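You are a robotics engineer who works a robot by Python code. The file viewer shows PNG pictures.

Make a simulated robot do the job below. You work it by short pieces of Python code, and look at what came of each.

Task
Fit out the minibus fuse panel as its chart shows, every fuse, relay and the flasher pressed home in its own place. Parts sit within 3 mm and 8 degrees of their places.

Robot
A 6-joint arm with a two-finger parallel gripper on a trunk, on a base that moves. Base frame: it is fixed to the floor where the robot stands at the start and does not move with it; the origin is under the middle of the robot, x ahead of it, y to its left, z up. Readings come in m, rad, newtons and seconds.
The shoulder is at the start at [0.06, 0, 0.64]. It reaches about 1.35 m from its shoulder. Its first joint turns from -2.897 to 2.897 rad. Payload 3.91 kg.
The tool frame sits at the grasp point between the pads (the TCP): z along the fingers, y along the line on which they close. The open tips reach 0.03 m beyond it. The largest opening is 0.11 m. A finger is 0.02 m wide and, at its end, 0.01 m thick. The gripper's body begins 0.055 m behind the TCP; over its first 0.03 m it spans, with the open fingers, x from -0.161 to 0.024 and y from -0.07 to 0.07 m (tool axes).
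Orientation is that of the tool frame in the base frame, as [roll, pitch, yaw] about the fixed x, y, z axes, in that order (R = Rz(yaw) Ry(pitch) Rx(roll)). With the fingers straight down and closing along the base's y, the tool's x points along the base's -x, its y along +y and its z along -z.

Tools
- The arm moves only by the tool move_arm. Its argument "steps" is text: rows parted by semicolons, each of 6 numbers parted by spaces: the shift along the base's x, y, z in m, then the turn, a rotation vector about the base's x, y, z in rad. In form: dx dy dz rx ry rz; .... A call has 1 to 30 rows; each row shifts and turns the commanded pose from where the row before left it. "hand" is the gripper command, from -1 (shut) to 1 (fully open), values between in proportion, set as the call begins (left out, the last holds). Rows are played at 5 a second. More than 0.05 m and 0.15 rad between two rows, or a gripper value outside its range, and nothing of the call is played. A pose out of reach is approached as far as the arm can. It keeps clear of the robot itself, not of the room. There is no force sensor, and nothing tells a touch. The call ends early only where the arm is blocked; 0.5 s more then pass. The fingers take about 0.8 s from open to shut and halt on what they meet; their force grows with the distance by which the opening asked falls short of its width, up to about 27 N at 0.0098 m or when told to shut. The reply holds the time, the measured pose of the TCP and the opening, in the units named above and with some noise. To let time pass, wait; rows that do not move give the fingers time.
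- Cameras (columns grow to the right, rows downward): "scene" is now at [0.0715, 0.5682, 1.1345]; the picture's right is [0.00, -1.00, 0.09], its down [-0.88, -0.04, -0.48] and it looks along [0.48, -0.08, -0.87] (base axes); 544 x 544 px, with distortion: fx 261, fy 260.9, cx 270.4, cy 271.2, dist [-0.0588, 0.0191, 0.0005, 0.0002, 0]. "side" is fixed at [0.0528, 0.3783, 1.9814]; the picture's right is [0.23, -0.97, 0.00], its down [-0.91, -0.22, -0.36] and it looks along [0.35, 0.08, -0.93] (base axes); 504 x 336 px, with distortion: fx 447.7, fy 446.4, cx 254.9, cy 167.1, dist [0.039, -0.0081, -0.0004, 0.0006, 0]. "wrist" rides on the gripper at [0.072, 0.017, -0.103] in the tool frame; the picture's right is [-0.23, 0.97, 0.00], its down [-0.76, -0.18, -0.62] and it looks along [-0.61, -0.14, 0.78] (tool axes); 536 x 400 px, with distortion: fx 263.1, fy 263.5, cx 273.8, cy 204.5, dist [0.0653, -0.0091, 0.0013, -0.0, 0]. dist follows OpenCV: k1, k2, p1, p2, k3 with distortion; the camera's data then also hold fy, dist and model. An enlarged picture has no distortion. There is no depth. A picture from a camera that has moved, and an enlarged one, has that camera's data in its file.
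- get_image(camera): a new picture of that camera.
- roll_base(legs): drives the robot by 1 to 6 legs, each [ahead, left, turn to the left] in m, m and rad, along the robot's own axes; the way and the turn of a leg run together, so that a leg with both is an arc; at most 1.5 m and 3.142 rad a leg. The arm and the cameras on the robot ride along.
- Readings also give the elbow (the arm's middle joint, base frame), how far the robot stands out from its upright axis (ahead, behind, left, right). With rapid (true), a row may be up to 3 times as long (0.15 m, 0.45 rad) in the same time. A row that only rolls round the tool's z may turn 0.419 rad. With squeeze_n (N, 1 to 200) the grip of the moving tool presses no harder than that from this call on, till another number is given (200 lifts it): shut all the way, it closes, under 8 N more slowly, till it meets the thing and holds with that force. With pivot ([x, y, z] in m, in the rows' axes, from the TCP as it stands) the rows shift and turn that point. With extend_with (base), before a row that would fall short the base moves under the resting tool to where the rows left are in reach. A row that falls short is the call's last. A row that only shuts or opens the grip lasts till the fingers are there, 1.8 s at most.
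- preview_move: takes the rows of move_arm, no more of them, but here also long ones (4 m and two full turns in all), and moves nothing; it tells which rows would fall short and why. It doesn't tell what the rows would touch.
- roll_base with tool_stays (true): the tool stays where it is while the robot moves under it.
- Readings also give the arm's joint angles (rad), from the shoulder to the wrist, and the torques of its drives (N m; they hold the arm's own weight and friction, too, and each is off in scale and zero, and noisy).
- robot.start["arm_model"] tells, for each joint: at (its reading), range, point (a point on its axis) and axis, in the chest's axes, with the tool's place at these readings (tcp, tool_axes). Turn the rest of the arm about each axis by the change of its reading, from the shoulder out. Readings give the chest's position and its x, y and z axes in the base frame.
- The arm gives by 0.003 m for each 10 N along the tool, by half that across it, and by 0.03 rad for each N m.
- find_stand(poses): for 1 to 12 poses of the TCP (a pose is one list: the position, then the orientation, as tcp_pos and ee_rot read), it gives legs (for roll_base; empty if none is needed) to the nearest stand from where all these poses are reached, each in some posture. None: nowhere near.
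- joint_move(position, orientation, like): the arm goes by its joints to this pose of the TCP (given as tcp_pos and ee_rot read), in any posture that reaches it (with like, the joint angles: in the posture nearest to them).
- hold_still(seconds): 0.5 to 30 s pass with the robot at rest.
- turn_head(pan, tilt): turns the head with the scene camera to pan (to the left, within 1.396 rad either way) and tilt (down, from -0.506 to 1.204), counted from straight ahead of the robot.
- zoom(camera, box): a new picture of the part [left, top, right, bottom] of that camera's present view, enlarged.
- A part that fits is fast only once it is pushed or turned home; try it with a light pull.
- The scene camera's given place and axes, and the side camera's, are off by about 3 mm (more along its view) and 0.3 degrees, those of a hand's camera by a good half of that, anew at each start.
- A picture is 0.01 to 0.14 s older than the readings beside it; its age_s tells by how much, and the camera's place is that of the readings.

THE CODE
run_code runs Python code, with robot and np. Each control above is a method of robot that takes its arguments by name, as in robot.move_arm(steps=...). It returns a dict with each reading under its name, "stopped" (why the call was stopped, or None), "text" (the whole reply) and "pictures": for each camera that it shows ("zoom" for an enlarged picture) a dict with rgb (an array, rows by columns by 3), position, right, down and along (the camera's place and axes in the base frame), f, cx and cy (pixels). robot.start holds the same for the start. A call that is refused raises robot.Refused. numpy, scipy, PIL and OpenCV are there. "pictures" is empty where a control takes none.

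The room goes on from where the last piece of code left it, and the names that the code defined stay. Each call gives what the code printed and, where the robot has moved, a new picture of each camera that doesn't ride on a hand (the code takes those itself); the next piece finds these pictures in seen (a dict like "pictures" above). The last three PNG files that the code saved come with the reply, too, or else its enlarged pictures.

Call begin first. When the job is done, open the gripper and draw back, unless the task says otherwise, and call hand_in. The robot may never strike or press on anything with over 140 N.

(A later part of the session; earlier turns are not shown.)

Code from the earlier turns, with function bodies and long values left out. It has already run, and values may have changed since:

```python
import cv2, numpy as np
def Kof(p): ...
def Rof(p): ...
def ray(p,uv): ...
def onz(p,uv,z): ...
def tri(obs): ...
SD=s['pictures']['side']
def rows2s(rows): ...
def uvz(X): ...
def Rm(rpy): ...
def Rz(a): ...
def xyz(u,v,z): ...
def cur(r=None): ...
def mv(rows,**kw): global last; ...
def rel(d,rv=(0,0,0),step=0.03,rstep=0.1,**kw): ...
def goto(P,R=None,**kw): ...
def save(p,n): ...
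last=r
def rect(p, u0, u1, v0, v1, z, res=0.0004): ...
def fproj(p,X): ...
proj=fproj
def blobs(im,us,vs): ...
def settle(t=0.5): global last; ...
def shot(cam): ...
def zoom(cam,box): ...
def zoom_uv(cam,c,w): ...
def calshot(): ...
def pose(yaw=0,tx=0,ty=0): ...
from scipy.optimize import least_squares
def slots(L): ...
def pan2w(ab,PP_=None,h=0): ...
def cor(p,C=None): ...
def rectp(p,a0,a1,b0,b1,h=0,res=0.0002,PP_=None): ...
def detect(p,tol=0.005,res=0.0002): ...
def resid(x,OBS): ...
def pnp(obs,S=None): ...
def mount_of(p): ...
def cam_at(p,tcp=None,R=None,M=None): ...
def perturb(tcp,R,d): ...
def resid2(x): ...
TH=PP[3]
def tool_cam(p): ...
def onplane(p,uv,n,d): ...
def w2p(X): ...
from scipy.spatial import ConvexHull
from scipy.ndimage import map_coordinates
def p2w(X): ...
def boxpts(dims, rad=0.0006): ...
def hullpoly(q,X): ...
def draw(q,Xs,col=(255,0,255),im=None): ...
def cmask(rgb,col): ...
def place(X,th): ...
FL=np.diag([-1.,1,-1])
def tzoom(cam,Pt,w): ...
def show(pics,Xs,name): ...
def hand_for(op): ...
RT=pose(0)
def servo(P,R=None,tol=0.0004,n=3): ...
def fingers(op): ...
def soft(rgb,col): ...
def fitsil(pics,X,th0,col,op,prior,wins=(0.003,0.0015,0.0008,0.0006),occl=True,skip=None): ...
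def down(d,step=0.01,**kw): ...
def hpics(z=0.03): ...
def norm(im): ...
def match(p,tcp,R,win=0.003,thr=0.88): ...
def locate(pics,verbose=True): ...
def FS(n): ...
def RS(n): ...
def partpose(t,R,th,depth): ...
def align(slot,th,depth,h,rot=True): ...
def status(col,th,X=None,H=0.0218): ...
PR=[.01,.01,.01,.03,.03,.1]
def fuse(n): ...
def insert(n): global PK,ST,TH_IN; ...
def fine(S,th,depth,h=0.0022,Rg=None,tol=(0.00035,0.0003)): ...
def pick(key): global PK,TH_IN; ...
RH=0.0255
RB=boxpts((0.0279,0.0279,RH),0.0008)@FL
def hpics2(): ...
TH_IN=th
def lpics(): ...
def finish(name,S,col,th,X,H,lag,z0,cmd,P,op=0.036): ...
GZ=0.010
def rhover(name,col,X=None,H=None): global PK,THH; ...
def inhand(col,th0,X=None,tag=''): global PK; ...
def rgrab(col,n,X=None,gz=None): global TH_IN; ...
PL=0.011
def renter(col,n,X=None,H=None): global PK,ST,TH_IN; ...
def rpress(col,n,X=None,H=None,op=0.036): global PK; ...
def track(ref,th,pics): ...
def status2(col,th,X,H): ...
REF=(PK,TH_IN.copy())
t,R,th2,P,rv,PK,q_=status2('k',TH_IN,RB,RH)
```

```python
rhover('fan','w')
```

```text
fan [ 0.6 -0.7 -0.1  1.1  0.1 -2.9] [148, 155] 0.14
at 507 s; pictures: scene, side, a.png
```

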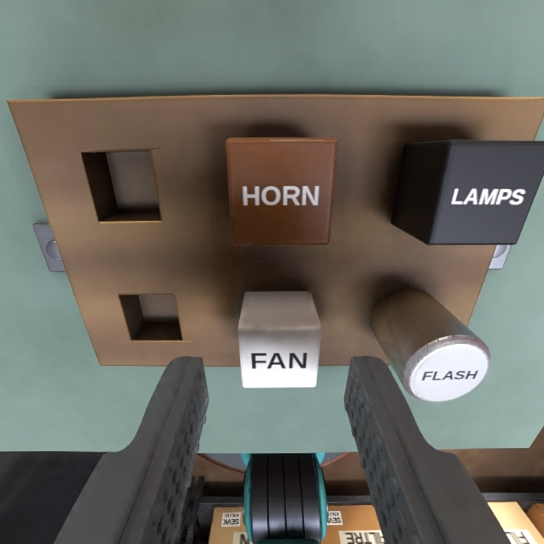

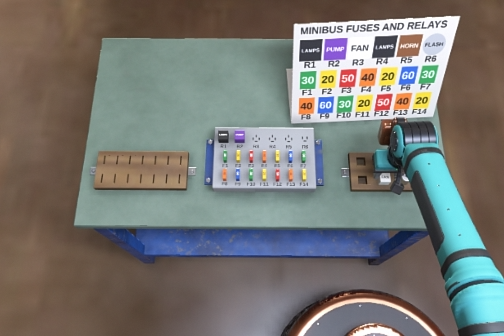

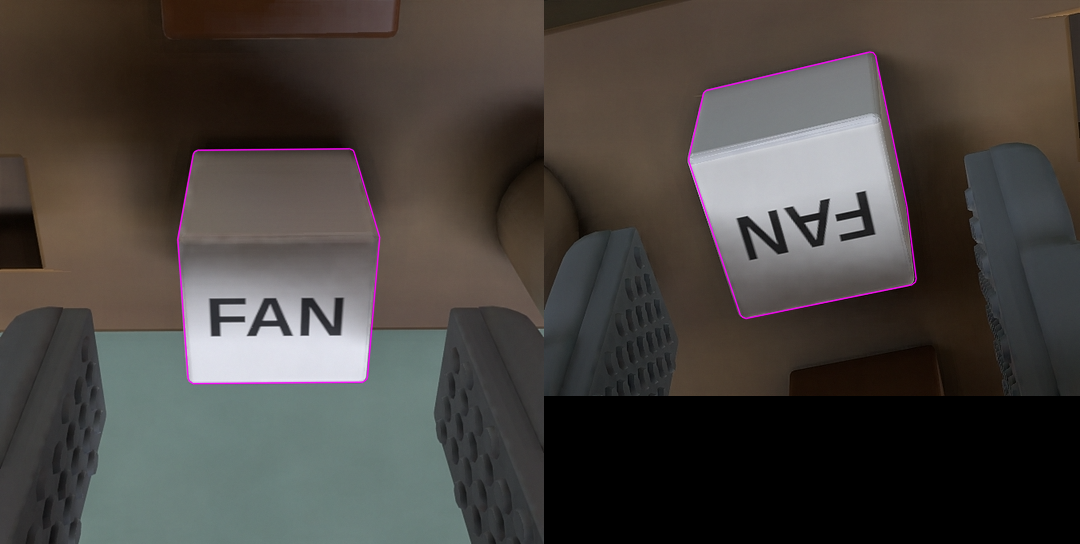

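```python
_fitsil=fitsil
def fitedge(pics,X,th0,op,prior,wins=(.0015,.001,.0006),occl=True):
    th=np.array(th0,float);qs=[tool_cam(p) for p in pics]
    maps=[np.log(cv2.GaussianBlur(p['rgb'].astype(np.float32),(0,0),1.0)+12) for p in pics];occ=[]
    for q in qs:
        m=np.zeros(q['rgb'].shape[:2],np.uint8)
        if occl:
            for F in fingers(op): cv2.fillPoly(m,[hullpoly(q,F).astype(np.int32)],1)
            m=cv2.dilate(m,np.ones((13,13),np.uint8))
        occ.append(m)
    for w in wins:
        G=[]
        for q,mp,oc in zip(qs,maps,occ):
            D=[];Y=place(X,th);uv=proj(q,Y);h=ConvexHull(uv).vertices;H,W=mp.shape[:2]
            sc=q['f']/((Y.mean(0)-q['position'])@q['along'])
            for i0,i1 in zip(h,np.roll(h,-1)):
                d=uv[i1]-uv[i0];ln=np.linalg.norm(d)
                if ln<4: continue
                n=np.array([d[1],-d[0]])/ln;k=max(1,int(ln/5))
                for t in(np.arange(k)+.5)/k:
                    P3=X[i0]*(1-t)+X[i1]*t;c=proj(q,place(P3[None],th))[0]
                    ss=np.arange(-w*sc-2,w*sc+2,0.5);pts=c+ss[:,None]*n
                    if pts.min()<1 or pts[:,0].max()>W-2 or pts[:,1].max()>H-2: continue
                    v=np.array([map_coordinates(mp[...,i],pts[:,::-1].T,order=1) for i in range(3)]).T
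                    dv=v[:-6]-v[6:];g=np.sqrt(dv.mean(1)**2+9*dv.var(1));sg=ss[3:-3]
                    pk=np.where((g[1:-1]>=g[:-2])&(g[1:-1]>g[2:])&(g[1:-1]>max(0.05,0.6*g.max())))[0]+1
                    if len(pk)==0: continue
                    j=pk[-1];e=c+(sg[j]+0.25*(g[j-1]-g[j+1])/(g[j-1]-2*g[j]+g[j+1]))*n
                    if oc[int(e[1]),int(e[0])] or oc[int(c[1]),int(c[0])]: continue
                    D.append((P3,n,e))
            if D: G.append((q,*[np.array(z) for z in zip(*D)],sc))
        def f(t): return np.concatenate([((proj(q,place(P,t))-e)*n).sum(1)/sc/0.0002 for q,P,n,e,sc in G]+[(t-th0)/np.array(prior)])
        r=least_squares(f,th,loss='soft_l1',x_scale=0.001);th=r.x
    return th,[len(g[1]) for g in G],round(float(np.sqrt(np.mean(r.fun[:-6]**2))*0.2),2)
def fitsil(pics,X,th0,col,op,prior,**kw):
    return fitedge(pics,X,th0,op,prior,**kw) if col=='e' else _fitsil(pics,X,th0,col,op,prior,**kw)
PRH=[.01,.0005,.01,.002,.003,.003]
def inhand(col,th0,X=None,tag=''):
    global PK,REF
    X=RB if X is None else X
    PK=hpics2()
    if tag!='lifted':
        d,sc=track(REF[0],REF[1],PK);print(' track',tag,(d*1000).round(2),sc);th0=REF[1].copy();th0[:3]+=d
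        show(PK,[place(X,th0)],'a.png')
        assert min(sc)>0.6 and np.abs(d).max()<0.001
    th,n,e=fitsil(PK,X,th0,col,last['opening'],PRH,wins=(.0015,.001,.0007) if tag=='lifted' else (.0008,.0006));print(' in hand',tag,(th*1000).round(1),n,e,last['opening'])
    show(PK,[place(X,th)],'a.png')
    if tag=='low': th=th0
    else: assert len(n)==2 and min(n)>35 and e<0.3 and np.abs(th-th0)[:3].max()<0.002 and np.abs(th[3:]).max()<0.05
    REF=(PK,th.copy())
    return th
rgrab('e',3)
```

```text
in hand lifted [ 0.5  0.2 11.  -2.6 10.8 -4.3] [94, 91] 0.11 0.0268
 track over socket [-0.02  0.    0.  ] [0.99, 0.99]
 in hand over socket [ 0.3  0.1 11.  -4.3 18.8 -4. ] [90, 85] 0.11 0.0268
at 519 s; pictures: scene, side, a.png
```

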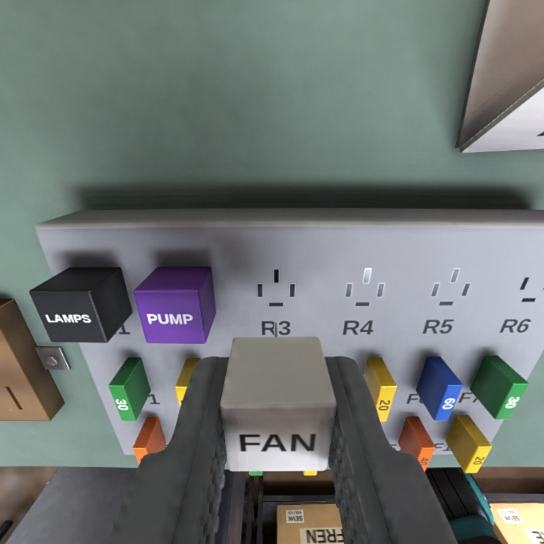

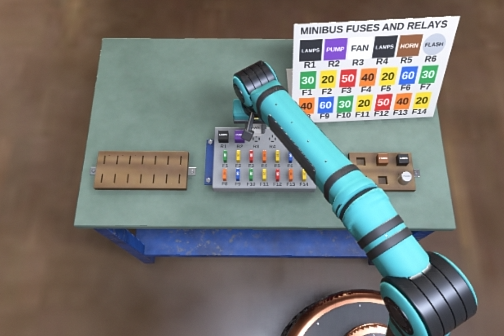

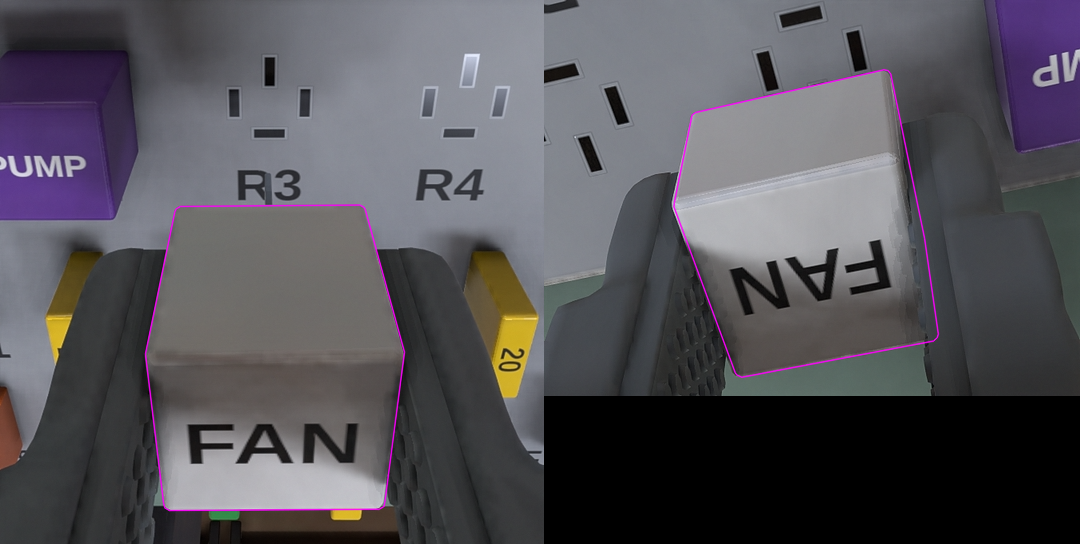

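```python
renter('e',3);rpress('e',3)
rhover('lamps2','k')
```

```text
locate [-0.21 -1.44 -0.12 -0.53  2.63 -0.27] [('s', 16), ('w', 15)] rms 0.15
 track low [-0.  0.  0.] [1.0, 1.0]
 in hand low [ 0.   0.1 11.1 -4.9 31.8 -4. ] [95, 91] 0.13 0.0268
  locate [-0.65 -0.99  0.88 -1.63 -0.77 -0.37] [('s', 10), ('w', 11)] rms 0.15
 tip [[-0.75, -0.1, 10.96], [0.5, 0.39, 2.09], [-0.41, -0.62, 2.27], [0.31, 0.2, 2.72]]
 entered: base [-0.03  0.11  7.12] lag 2.1 [ 0.3  0.1 11.  -4.3 18.8 -4. ] [1.0, 1.0]
 pressed: base [-0.04  0.29  0.11] lag 9.1 [ 0.3  0.2 11.  -4.3 18.8 -4. ] [0.98, 0.99] [-2.46, -24.9, -3.6, -12.91, 0.26, -0.29, -0.24]
 pressed: base [-0.03  0.35  0.04] lag 11.5 [ 0.3  0.2 10.9 -4.3 18.8 -4. ] [0.96, 0.98] [-1.36, -20.4, -3.71, -9.66, 0.07, -0.29, -0.3]
 pull: base [-0.03  0.36  0.1 ] lag -1.3 [0.96, 0.98]
 R3 final [0.13 0.1  0.07] [ 5.  7. -5.] [152, 173] 0.14
lamps2 [-0.3 -1.2  0.1 13.9 -0.1 -1.4] [133, 153] 0.3
at 541 s; pictures: scene, side, b.png, R3.png, a.png
```

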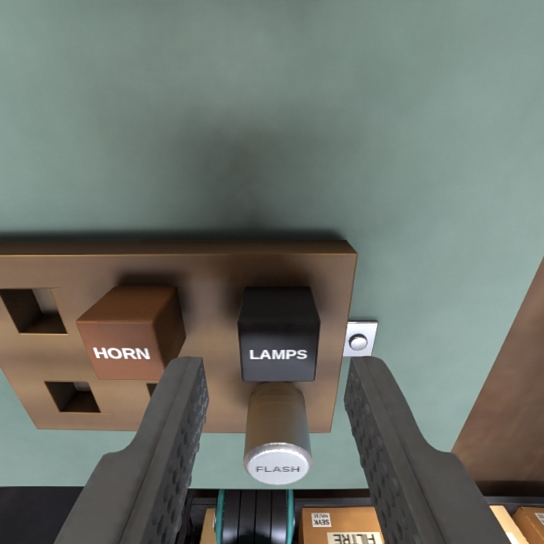

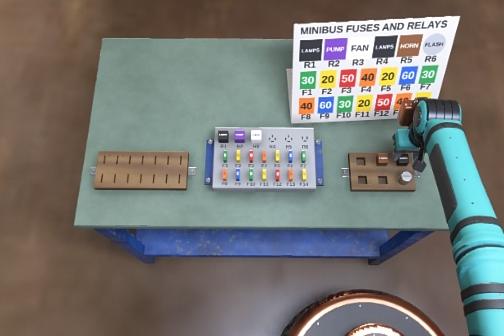

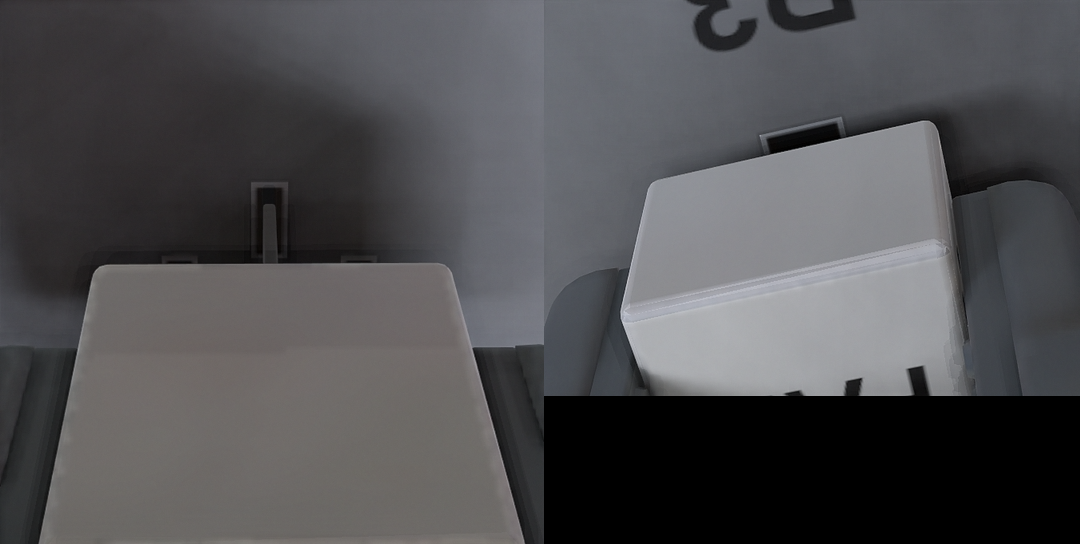

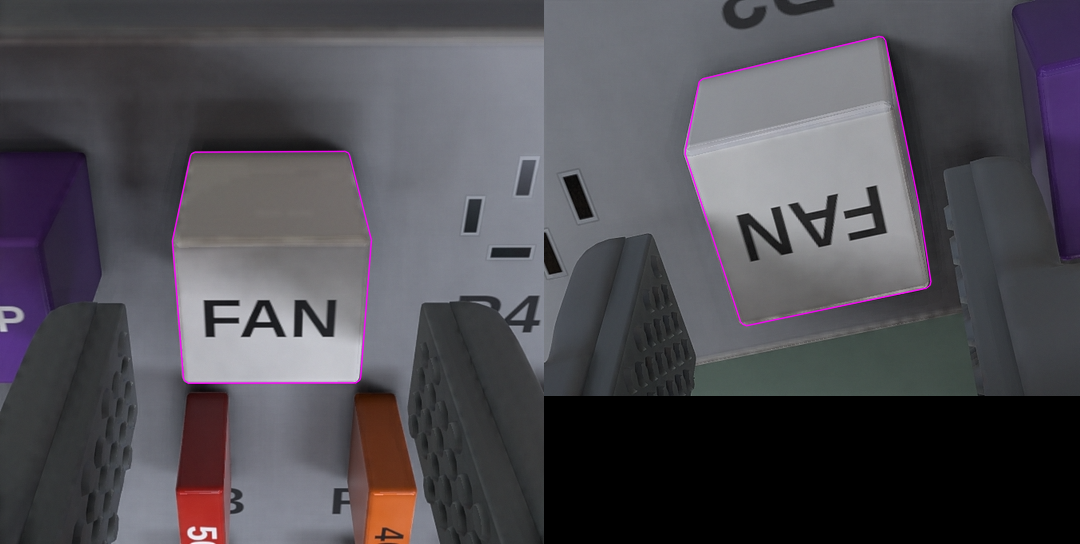

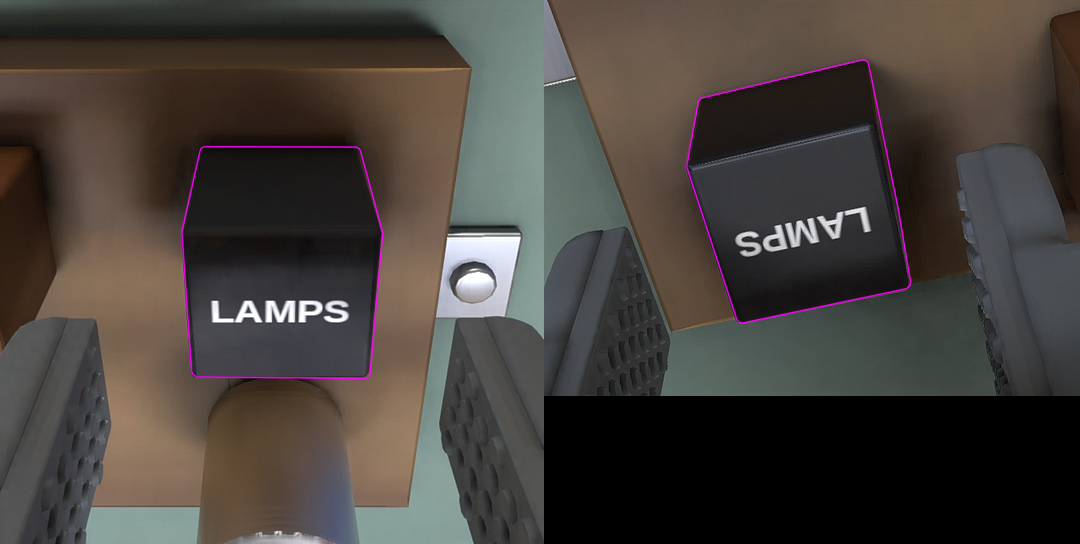

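```python
rgrab('e',4)
cs=shot('scene');cw=shot('wrist');save(cw,'w.png')
```

```text
in hand lifted [ 0.8  0.1  9.6 -0.9  0.9 -3.1] [93, 91] 0.12 0.0271
 track over socket [-0.02  0.   -0.  ] [0.99, 0.98]
 in hand over socket [ 0.8  0.1  9.7 -0.1 -0.6 -3.3] [93, 91] 0.1 0.0271
at 553 s; pictures: scene, side, a.png, w.png
```

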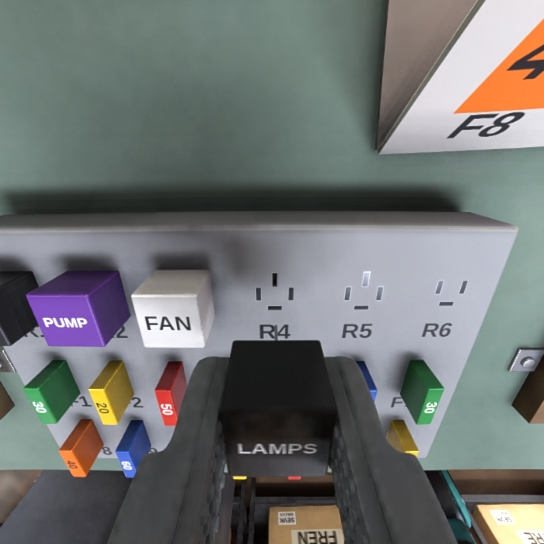

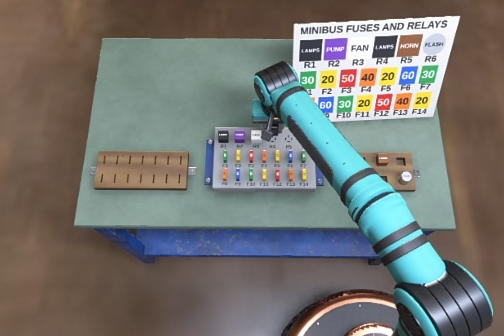

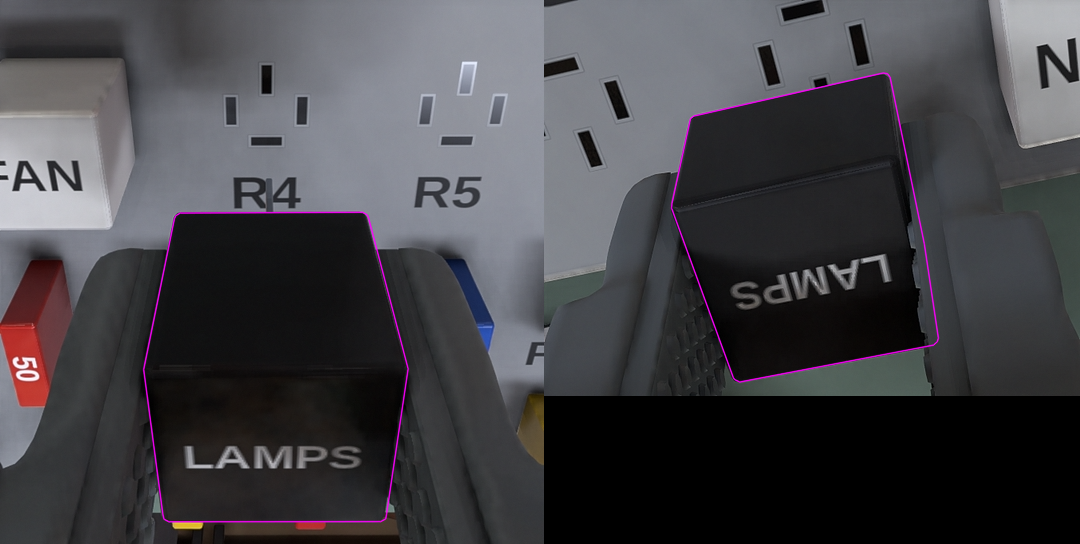

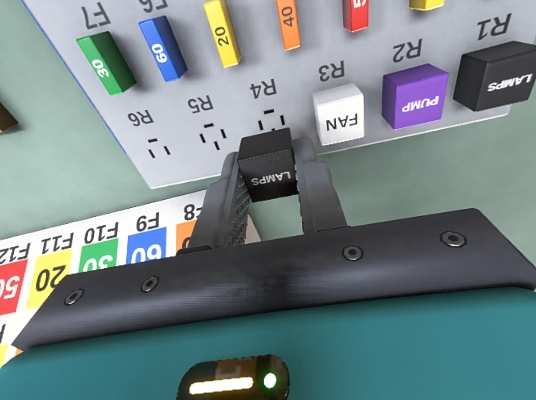

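```python
Xb,e=tri([(cam_at(cs),(379,153)),(SD,(295,123))]);Xo,e2=tri([(cam_at(cs),(454,113)),(SD,(300,113))]);print(w2p(Xb),e,w2p(Xo),e2,w2p([0.8112,0.4514,1.0516]))
b0=w2p(Xb);b1=w2p([0.8112,0.4514,1.0516])
for nm,(da,dz) in {'head low corner':(0.092,0.025),'head top corner':(0.118,0.09)}.items():
    z=0.035+dz;print(nm,'gap',b0[0]+(z-b0[2])*(b1[0]-b0[0])/(b1[2]-b0[2])-(0.06+da))
renter('e',4);rpress('e',4)
rhover('horn','e')
```

```text
[ 0.1307 -0.0892 -0.0429] [16.09, 2.74] [ 0.1475 -0.1051 -0.0118] [17.73, 1.98] [ 0.2823 -0.0796  0.2295]
head low corner gap 0.03595650828402411
head top corner gap 0.046152189245443676
  locate [ 0.79 -0.42  1.05 -2.21  1.81 -0.23] [('s', 14), ('w', 14)] rms 0.15
 track low [-0. -0.  0.] [1.0, 0.99]
 in hand low [ 0.8  0.2  9.7  0.1 -0.8 -3.9] [93, 92] 0.15 0.0271
  locate [ 0.06  0.68 -0.35  0.05 -0.62  1.26] [('s', 11), ('w', 11)] rms 0.17
 tip [[-0.06, 0.34, 10.85], [0.13, -0.72, 2.58], [-0.44, 0.42, 1.8], [0.44, -0.03, 2.02], [-0.25, -0.21, 2.86]]
 entered: base [0.04 0.15 7.06] lag 2.1 [ 0.8  0.1  9.7 -0.1 -0.6 -3.3] [1.0, 0.99]
 pressed: base [ 0.08  0.16 -0.02] lag 9.0 [ 0.8  0.1  9.7 -0.1 -0.6 -3.3] [0.99, 0.99] [-1.85, -23.67, -3.8, -13.22, 0.15, -0.22, -0.3]
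 pressed: base [ 0.11  0.16 -0.02] lag 11.4 [ 0.7  0.1  9.6 -0.1 -0.6 -3.3] [0.98, 0.98] [-2.11, -20.55, -3.64, -10.53, 0.01, -0.22, -0.21]
 pull: base [0.12 0.16 0.01] lag -1.4 [0.98, 0.98]
 R4 final [ 0.19 -0.13 -0.07] [ 17. -12.  -2.] [152, 173] 0.23
horn [ 0.  -1.2  0.1  1.5 -0.2 -1.3] [154, 157] 0.19
at 577 s; pictures: scene, side, b.png, R4.png, a.png
```

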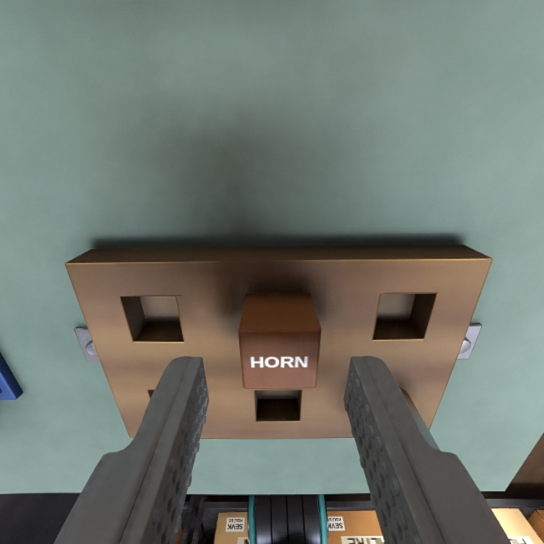

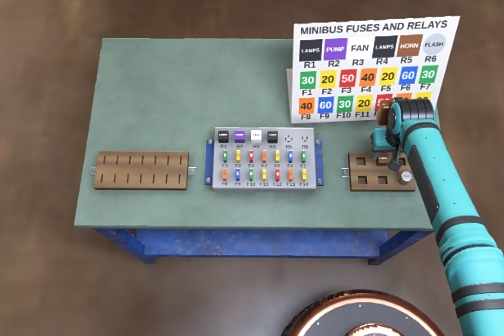

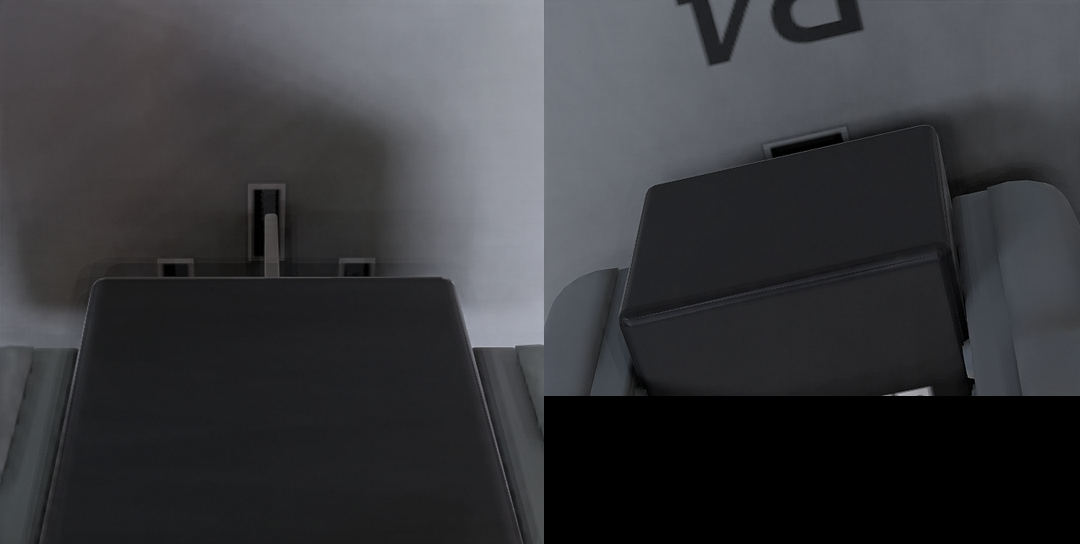

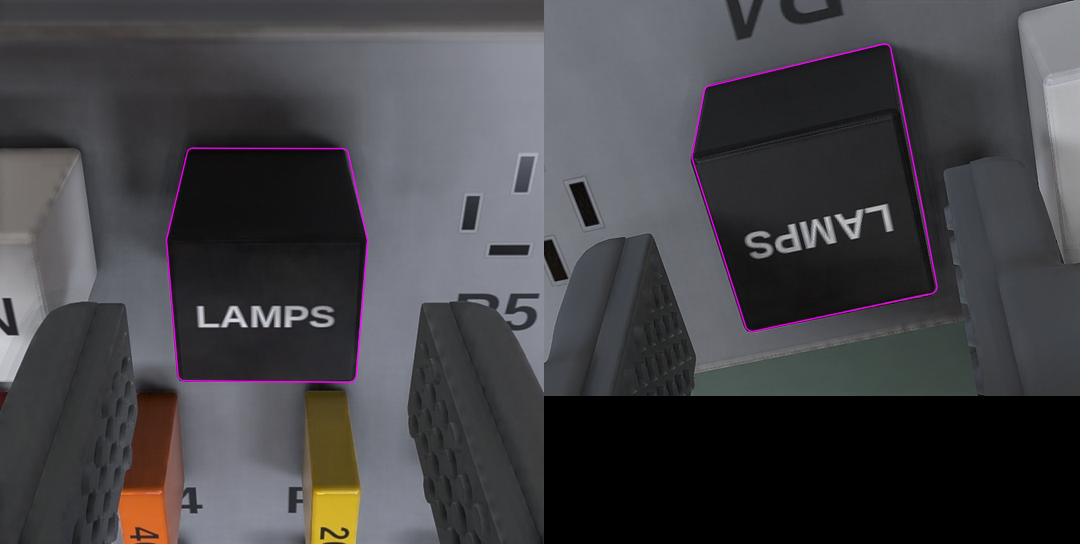

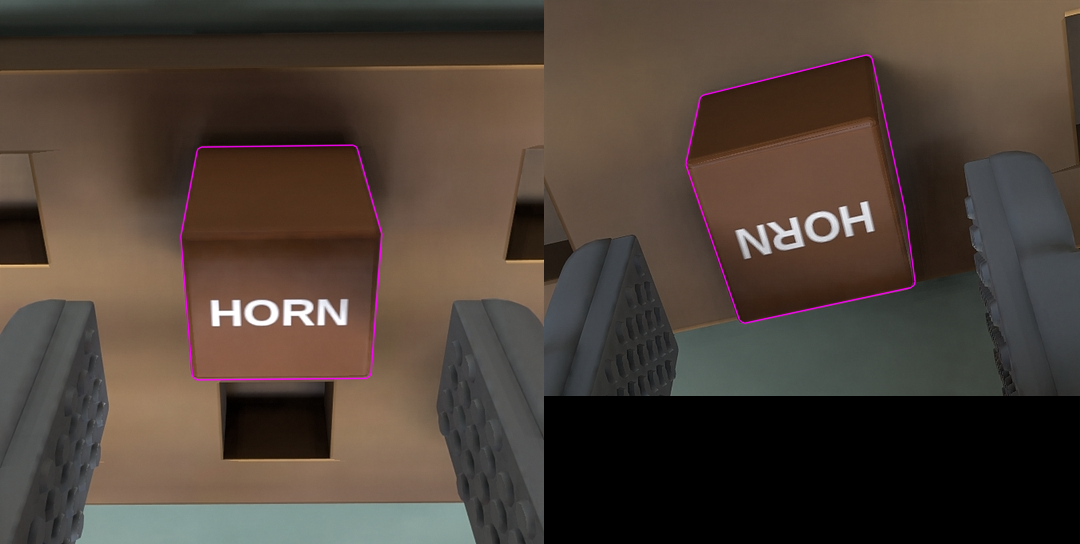

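```python
rgrab('e',5)
save(zoom('side',[250,0,470,147]),'b.png')
```

```text
in hand lifted [-0.3  0.2  9.9 -0.2  6.1  9.6] [96, 90] 0.12 0.0274
 track over socket [-0.02 -0.01  0.  ] [0.98, 0.99]
 in hand over socket [-0.3  0.2 10.   0.3  5.9  8.5] [96, 90] 0.13 0.0274
at 588 s; pictures: scene, side, a.png, b.png
```

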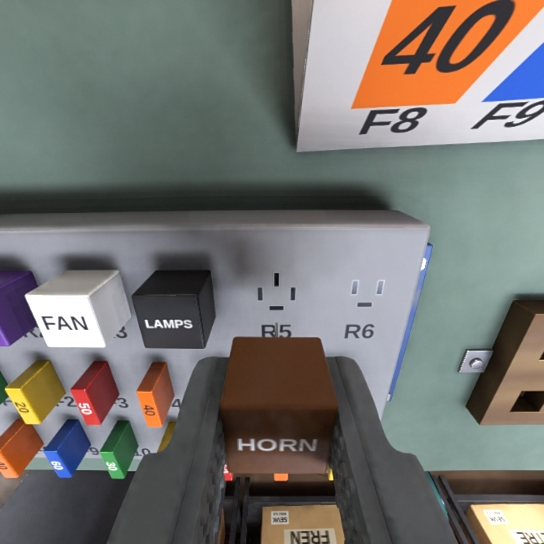

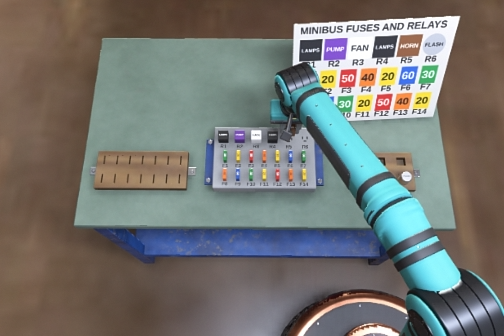

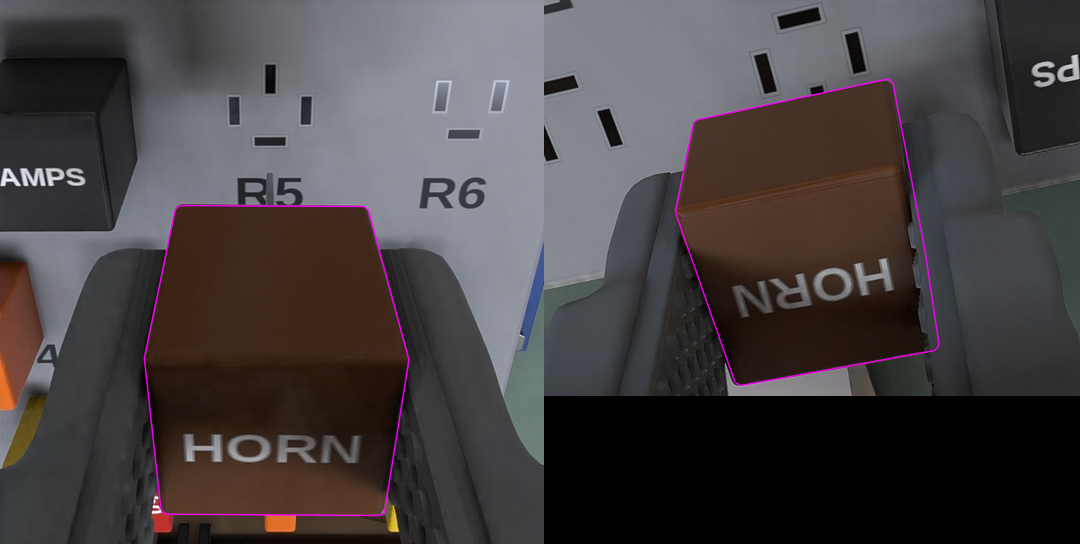

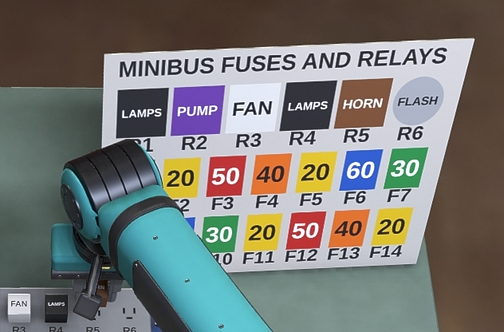

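```python
c2=shot('scene')
pts=[]
for ua,ub in[((379,153),(296,152)),((454,113),(351,108)),((487,0),(313,0))][:2]:
    X,e=tri([(cam_at(cs),ua),(cam_at(c2),ub)]);pts.append(w2p(X));print(w2p(X),e)
b0=pts[1];gaps=[]
for nm,(da,dz) in {'head low corner':(0.092,0.025),'head top corner':(0.118,0.09)}.items():
    z=0.035+dz;gaps.append(b0[0]+(z-b0[2])*(b1[0]-b0[0])/(b1[2]-b0[2])-(0.06+da))
print(gaps);assert min(gaps)>0.015
renter('e',5);rpress('e',5)
```

```text
[ 0.1269 -0.0797 -0.0381] [0.24, 0.24]
[ 0.1437 -0.1004 -0.0116] [1.69, 1.65]
[np.float64(0.03286330278192895), np.float64(0.04424540731679952)]
  locate [-0.34 -0.17  0.21  0.15  1.35 -1.21] [('s', 8), ('w', 12)] rms 0.17
 track low [0. 0. 0.] [0.99, 1.0]
 in hand low [-0.3  0.2 10.   0.5  5.6  8.2] [96, 90] 0.1 0.0274
  locate [-0.32  0.32  0.85  0.44 -0.27  0.43] [('s', 9), ('w', 10)] rms 0.18
 tip [[0.12, -0.42, 11.44], [0.3, 0.38, 1.73]]
 entered: base [0.06 0.13 7.54] lag 2.5 [-0.3  0.2 10.   0.3  5.9  8.5] [1.0, 1.0]
 pressed: base [0.03 0.24 0.01] lag 9.0 [-0.3  0.2  9.9  0.3  5.9  8.5] [0.97, 0.99] [-0.96, -22.29, -3.62, -13.21, -0.05, -0.11, -0.27]
 pressed: base [-0.03  0.26  0.04] lag 11.4 [-0.2  0.2  9.9  0.3  5.9  8.5] [0.99, 0.98] [-2.47, -17.17, -4.14, -10.22, 0.39, -0.33, -0.33]
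 pull: base [-0.03  0.25  0.14] lag -1.3 [0.98, 0.98]
 R5 final [ 0.1  -0.05  0.18] [10.  1. 11.] [153, 173] 0.23
at 601 s; pictures: scene, side, b.png, a.png, R5.png
```

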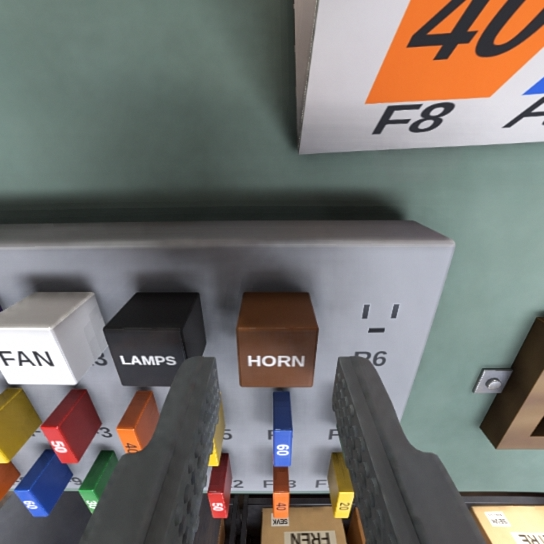

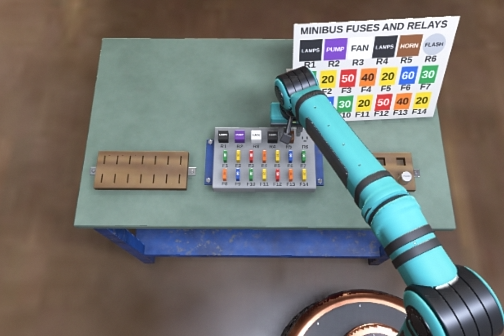

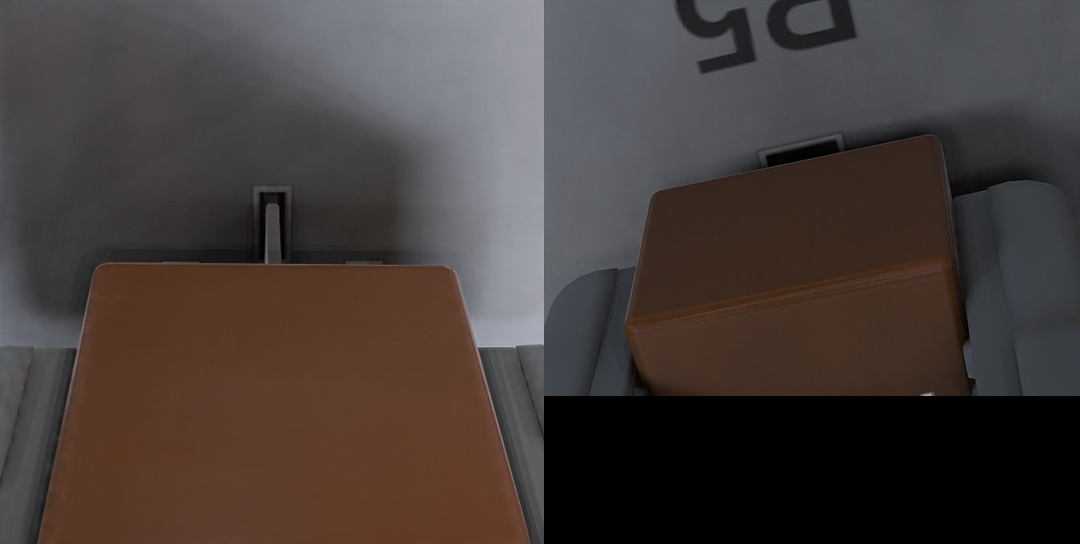

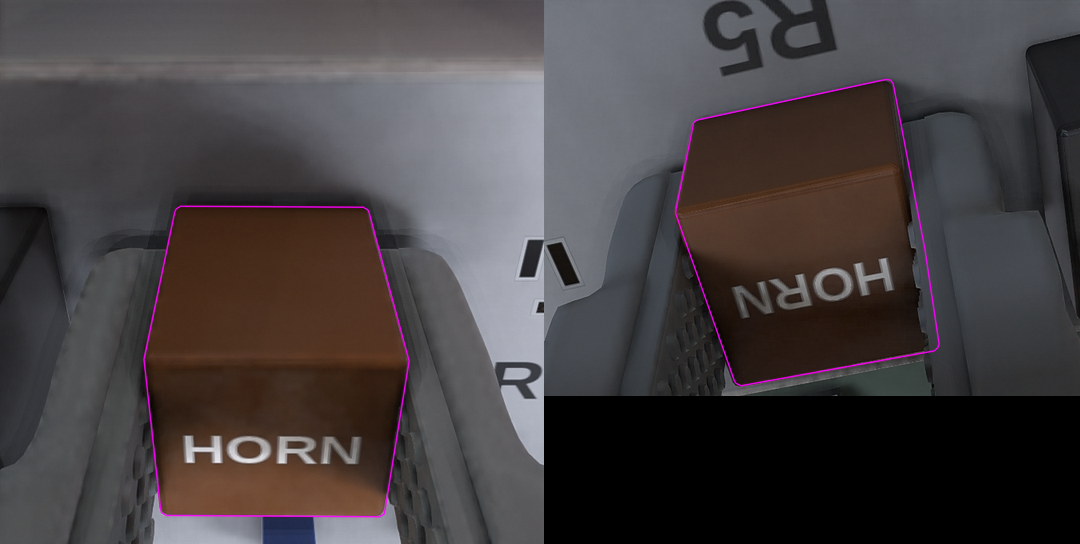

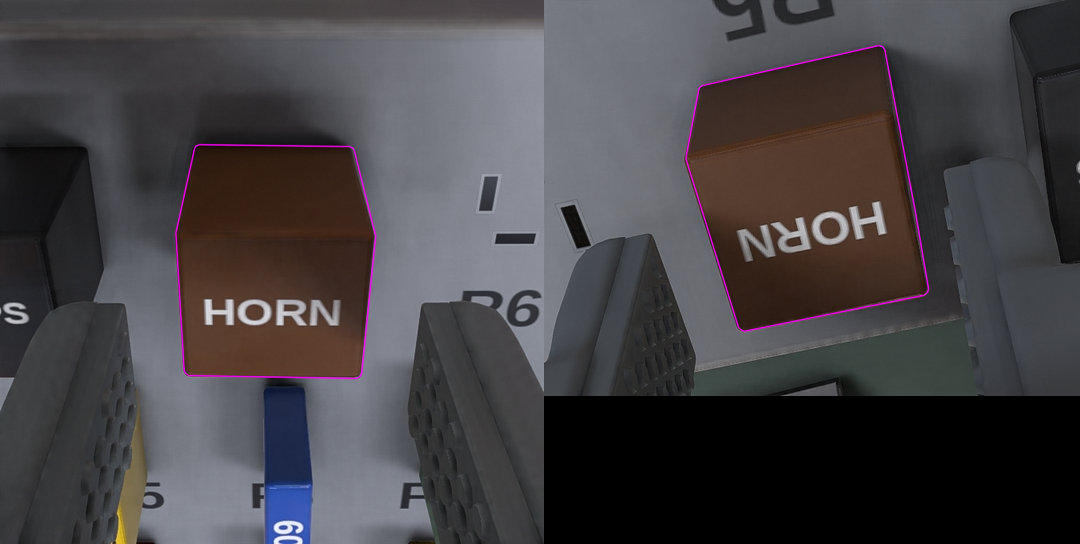

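```python
def cylpts(r,h,rad=0.0008,n=48):
    an=np.arange(n)*2*np.pi/n;P=[]
    for rr,z in[(r-rad,0),(r-0.3*rad,-0.3*rad),(r,-rad),(r,-h+rad),(r-0.3*rad,-h+0.3*rad),(r-rad,-h)]: P.append(np.c_[rr*np.cos(an),rr*np.sin(an),np.full(n,z)])
    return np.vstack(P)@FL
FH=0.034;CB=cylpts(0.015,FH)
rhover('flash','e',CB,FH)
t,R=cur()
for r_ in(0.014,0.0145,0.015,0.0155):
  for h_ in(0.033,0.034,0.035,0.036):
    th,n,e=fitsil(PK,cylpts(r_,h_),np.r_[THH[:3],0,0,0],'e',last['opening'],[.01,.01,.01,.001,.001,.0001],wins=(.002,.001,.0007));print(r_,h_,(th*1000).round(1),n,e)
```

```text
flash [  0.5  -0.2   1.8  -0.2   0.1 -39.8] [119, 130] 0.26
0.014 0.033 [ -1.8  -0.2  41.5  -0.5 108.    0. ] [60, 123] 0.31
0.014 0.034 [-1.5 -0.2 41.4 -0.4 80.2  0. ] [65, 119] 0.32
0.014 0.035 [-1.4 -0.2 41.4 -1.5 58.3  0. ] [72, 117] 0.32
0.014 0.036 [-1.2 -0.2 41.3 -0.2 41.1  0. ] [76, 116] 0.34
0.0145 0.033 [-1.3 -0.4 42.  -0.2 57.2 -0. ] [116, 123] 0.37
0.0145 0.034 [-1.1 -0.4 41.9 -0.1 40.6 -0. ] [117, 119] 0.37
0.0145 0.035 [-0.9 -0.3 41.7 -0.4 21.3  0. ] [118, 116] 0.36
0.0145 0.036 [-0.8 -0.3 41.6 -0.6 13.1  0. ] [116, 114] 0.34
0.015 0.033 [-0.4 -0.5 42.3 -4.4  1.6  0. ] [120, 128] 0.26
0.015 0.034 [-0.4 -0.5 42.2 -3.   0.   0. ] [119, 130] 0.26
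0.015 0.035 [-0.4 -0.5 42.1 -0.6 -5.   0. ] [118, 130] 0.28
0.015 0.036 [ -0.3  -0.5  42.1  -0.3 -19.   -0. ] [112, 130] 0.27
0.0155 0.033 [ -0.2  -0.7  42.8   0.3 -19.7  -0. ] [93, 124] 0.31
0.0155 0.034 [ -0.1  -0.7  42.9   1.4 -36.3  -0. ] [95, 126] 0.3
0.0155 0.035 [  0.1  -0.7  42.7   3.5 -48.7  -0. ] [98, 126] 0.31
0.0155 0.036 [  0.2  -0.6  42.6   5.5 -57.7  -0. ] [91, 126] 0.31
at 606 s; pictures: scene, side, a.png
```

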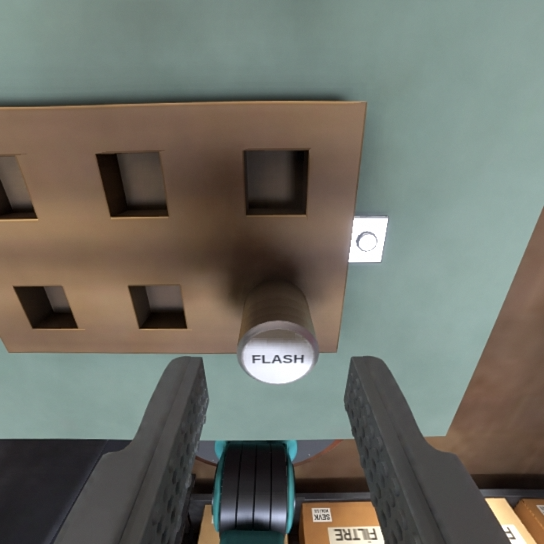

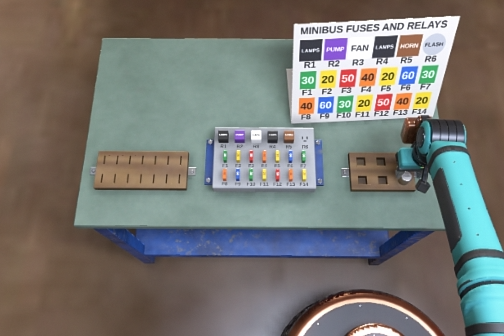

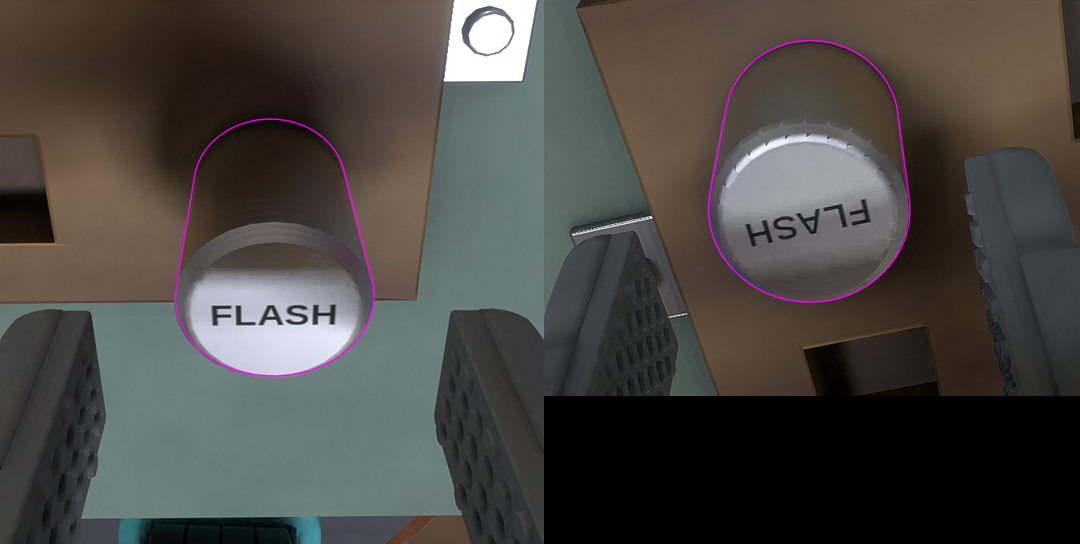

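```python
def cylpts(r,h,bev=0.002,n=48):
    an=np.arange(n)*2*np.pi/n;P=[]
    for rr,z in[(r-bev,0),(r-0.3*bev,-0.3*bev),(r,-bev),(r,-h+0.0004),(r-0.0004,-h)]: P.append(np.c_[rr*np.cos(an),rr*np.sin(an),np.full(n,z)])
    return np.vstack(P)@FL
print('text',tri([(tool_cam(PK[0]),(274,315)),(tool_cam(PK[1]),(809-544,222))]))
for bev in(0.002,0.003):
  for h_ in(0.034,0.035,0.036):
    th,n,e=fitsil(PK,cylpts(0.015,h_,bev),np.r_[THH[:2],THH[2]-0.0005,0,0,0],'e',last['opening'],[.01,.01,.01,.001,.001,.0001],wins=(.0015,.001,.0007));print(bev,h_,(th*1000).round(1),n,e)
def textyaw(p,th):
    q=tool_cam(p);g=np.arange(-0.0125,0.0125,0.0001);best=[]
    for an in np.arange(-0.12,0.12,0.004):
        Xg,Yg=np.meshgrid(g[75:-75],g[15:-15],indexing='ij');P=np.c_[Xg.ravel(),Yg.ravel(),np.zeros(Xg.size)]@Rz(an).T+th[:3]
        uv=proj(q,P);v=map_coordinates(cv2.cvtColor(p['rgb'],cv2.COLOR_RGB2GRAY).astype(float),uv[:,::-1].T,order=1).reshape(Xg.shape)
        best.append(((np.diff(v.mean(1))**2).sum(),an))
    return round(max(best)[1],3)
print([textyaw(p,np.r_[THH[:2],THH[2]-0.0008]) for p in PK])
```

```text
text (array([-0.0003, -0.0005,  0.0402]), [0.07, 0.07])
0.002 0.034 [-0.5 -0.6 41.4 -4.   3.5  0. ] [128, 129] 0.28
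0.002 0.035 [-0.6 -0.6 41.4 -1.9 -0.1  0. ] [123, 130] 0.3
0.002 0.036 [-0.6 -0.6 41.3 -0.5 -6.5  0. ] [120, 130] 0.3
0.003 0.034 [-0.8 -0.6 40.9 -7.9 18.3  0. ] [123, 130] 0.28
0.003 0.035 [-0.7 -0.6 40.7 -5.8  9.6  0. ] [122, 131] 0.29
0.003 0.036 [-0.7 -0.6 40.7 -1.5  0.2  0. ] [119, 132] 0.3
[np.float64(-0.012), np.float64(0.0)]
at 606 s; pictures: none, as the robot has not moved
```

```python
FH=0.036;CB=cylpts(0.015,FH,0.0035);THH=np.r_[-0.0004,-0.0005,0.0404,0,0,0]
t,R=cur();gz=0.002;d=R@(THH[:3]-[0.0,0.0002,gz])
rel([d[0],d[1],0]);rel([0,0,d[2]],step=0.01);settle()
PK0=hpics2();show(PK0,[place(CB,np.r_[0,0.0002,gz,0,0,0])],'b.png')
r=mv([[0]*6]*3,hand=-1);print(r['opening']);assert 0.027<r['opening']<0.032
rel([0,0,0.016],step=0.004);rel([0,0,0.085-w2p(cur()[0])[2]],step=0.012);settle()
def hpics2(): return [tzoom('scene',[0,0,0.022],280),tzoom('wrist',[0,0,0.022],150)]
PK=hpics2()
th,n,e=fitsil(PK,CB,np.r_[0,0.0002,gz,0,0,0],'e',last['opening'],[.01,.0005,.01,.002,.003,.0001]);print(th*1000,n,e,last['opening'])
print([textyaw(p,th) for p in PK])
show(PK,[place(CB,th)],'a.png')
```

```text
0.0289
[  1.4178  -0.2424   1.3209  -0.4917 -60.5546  -0.    ] [54, 66] 0.23 0.0289
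[np.float64(-0.016), np.float64(0.0)]
at 612 s; pictures: scene, side, b.png, a.png
```

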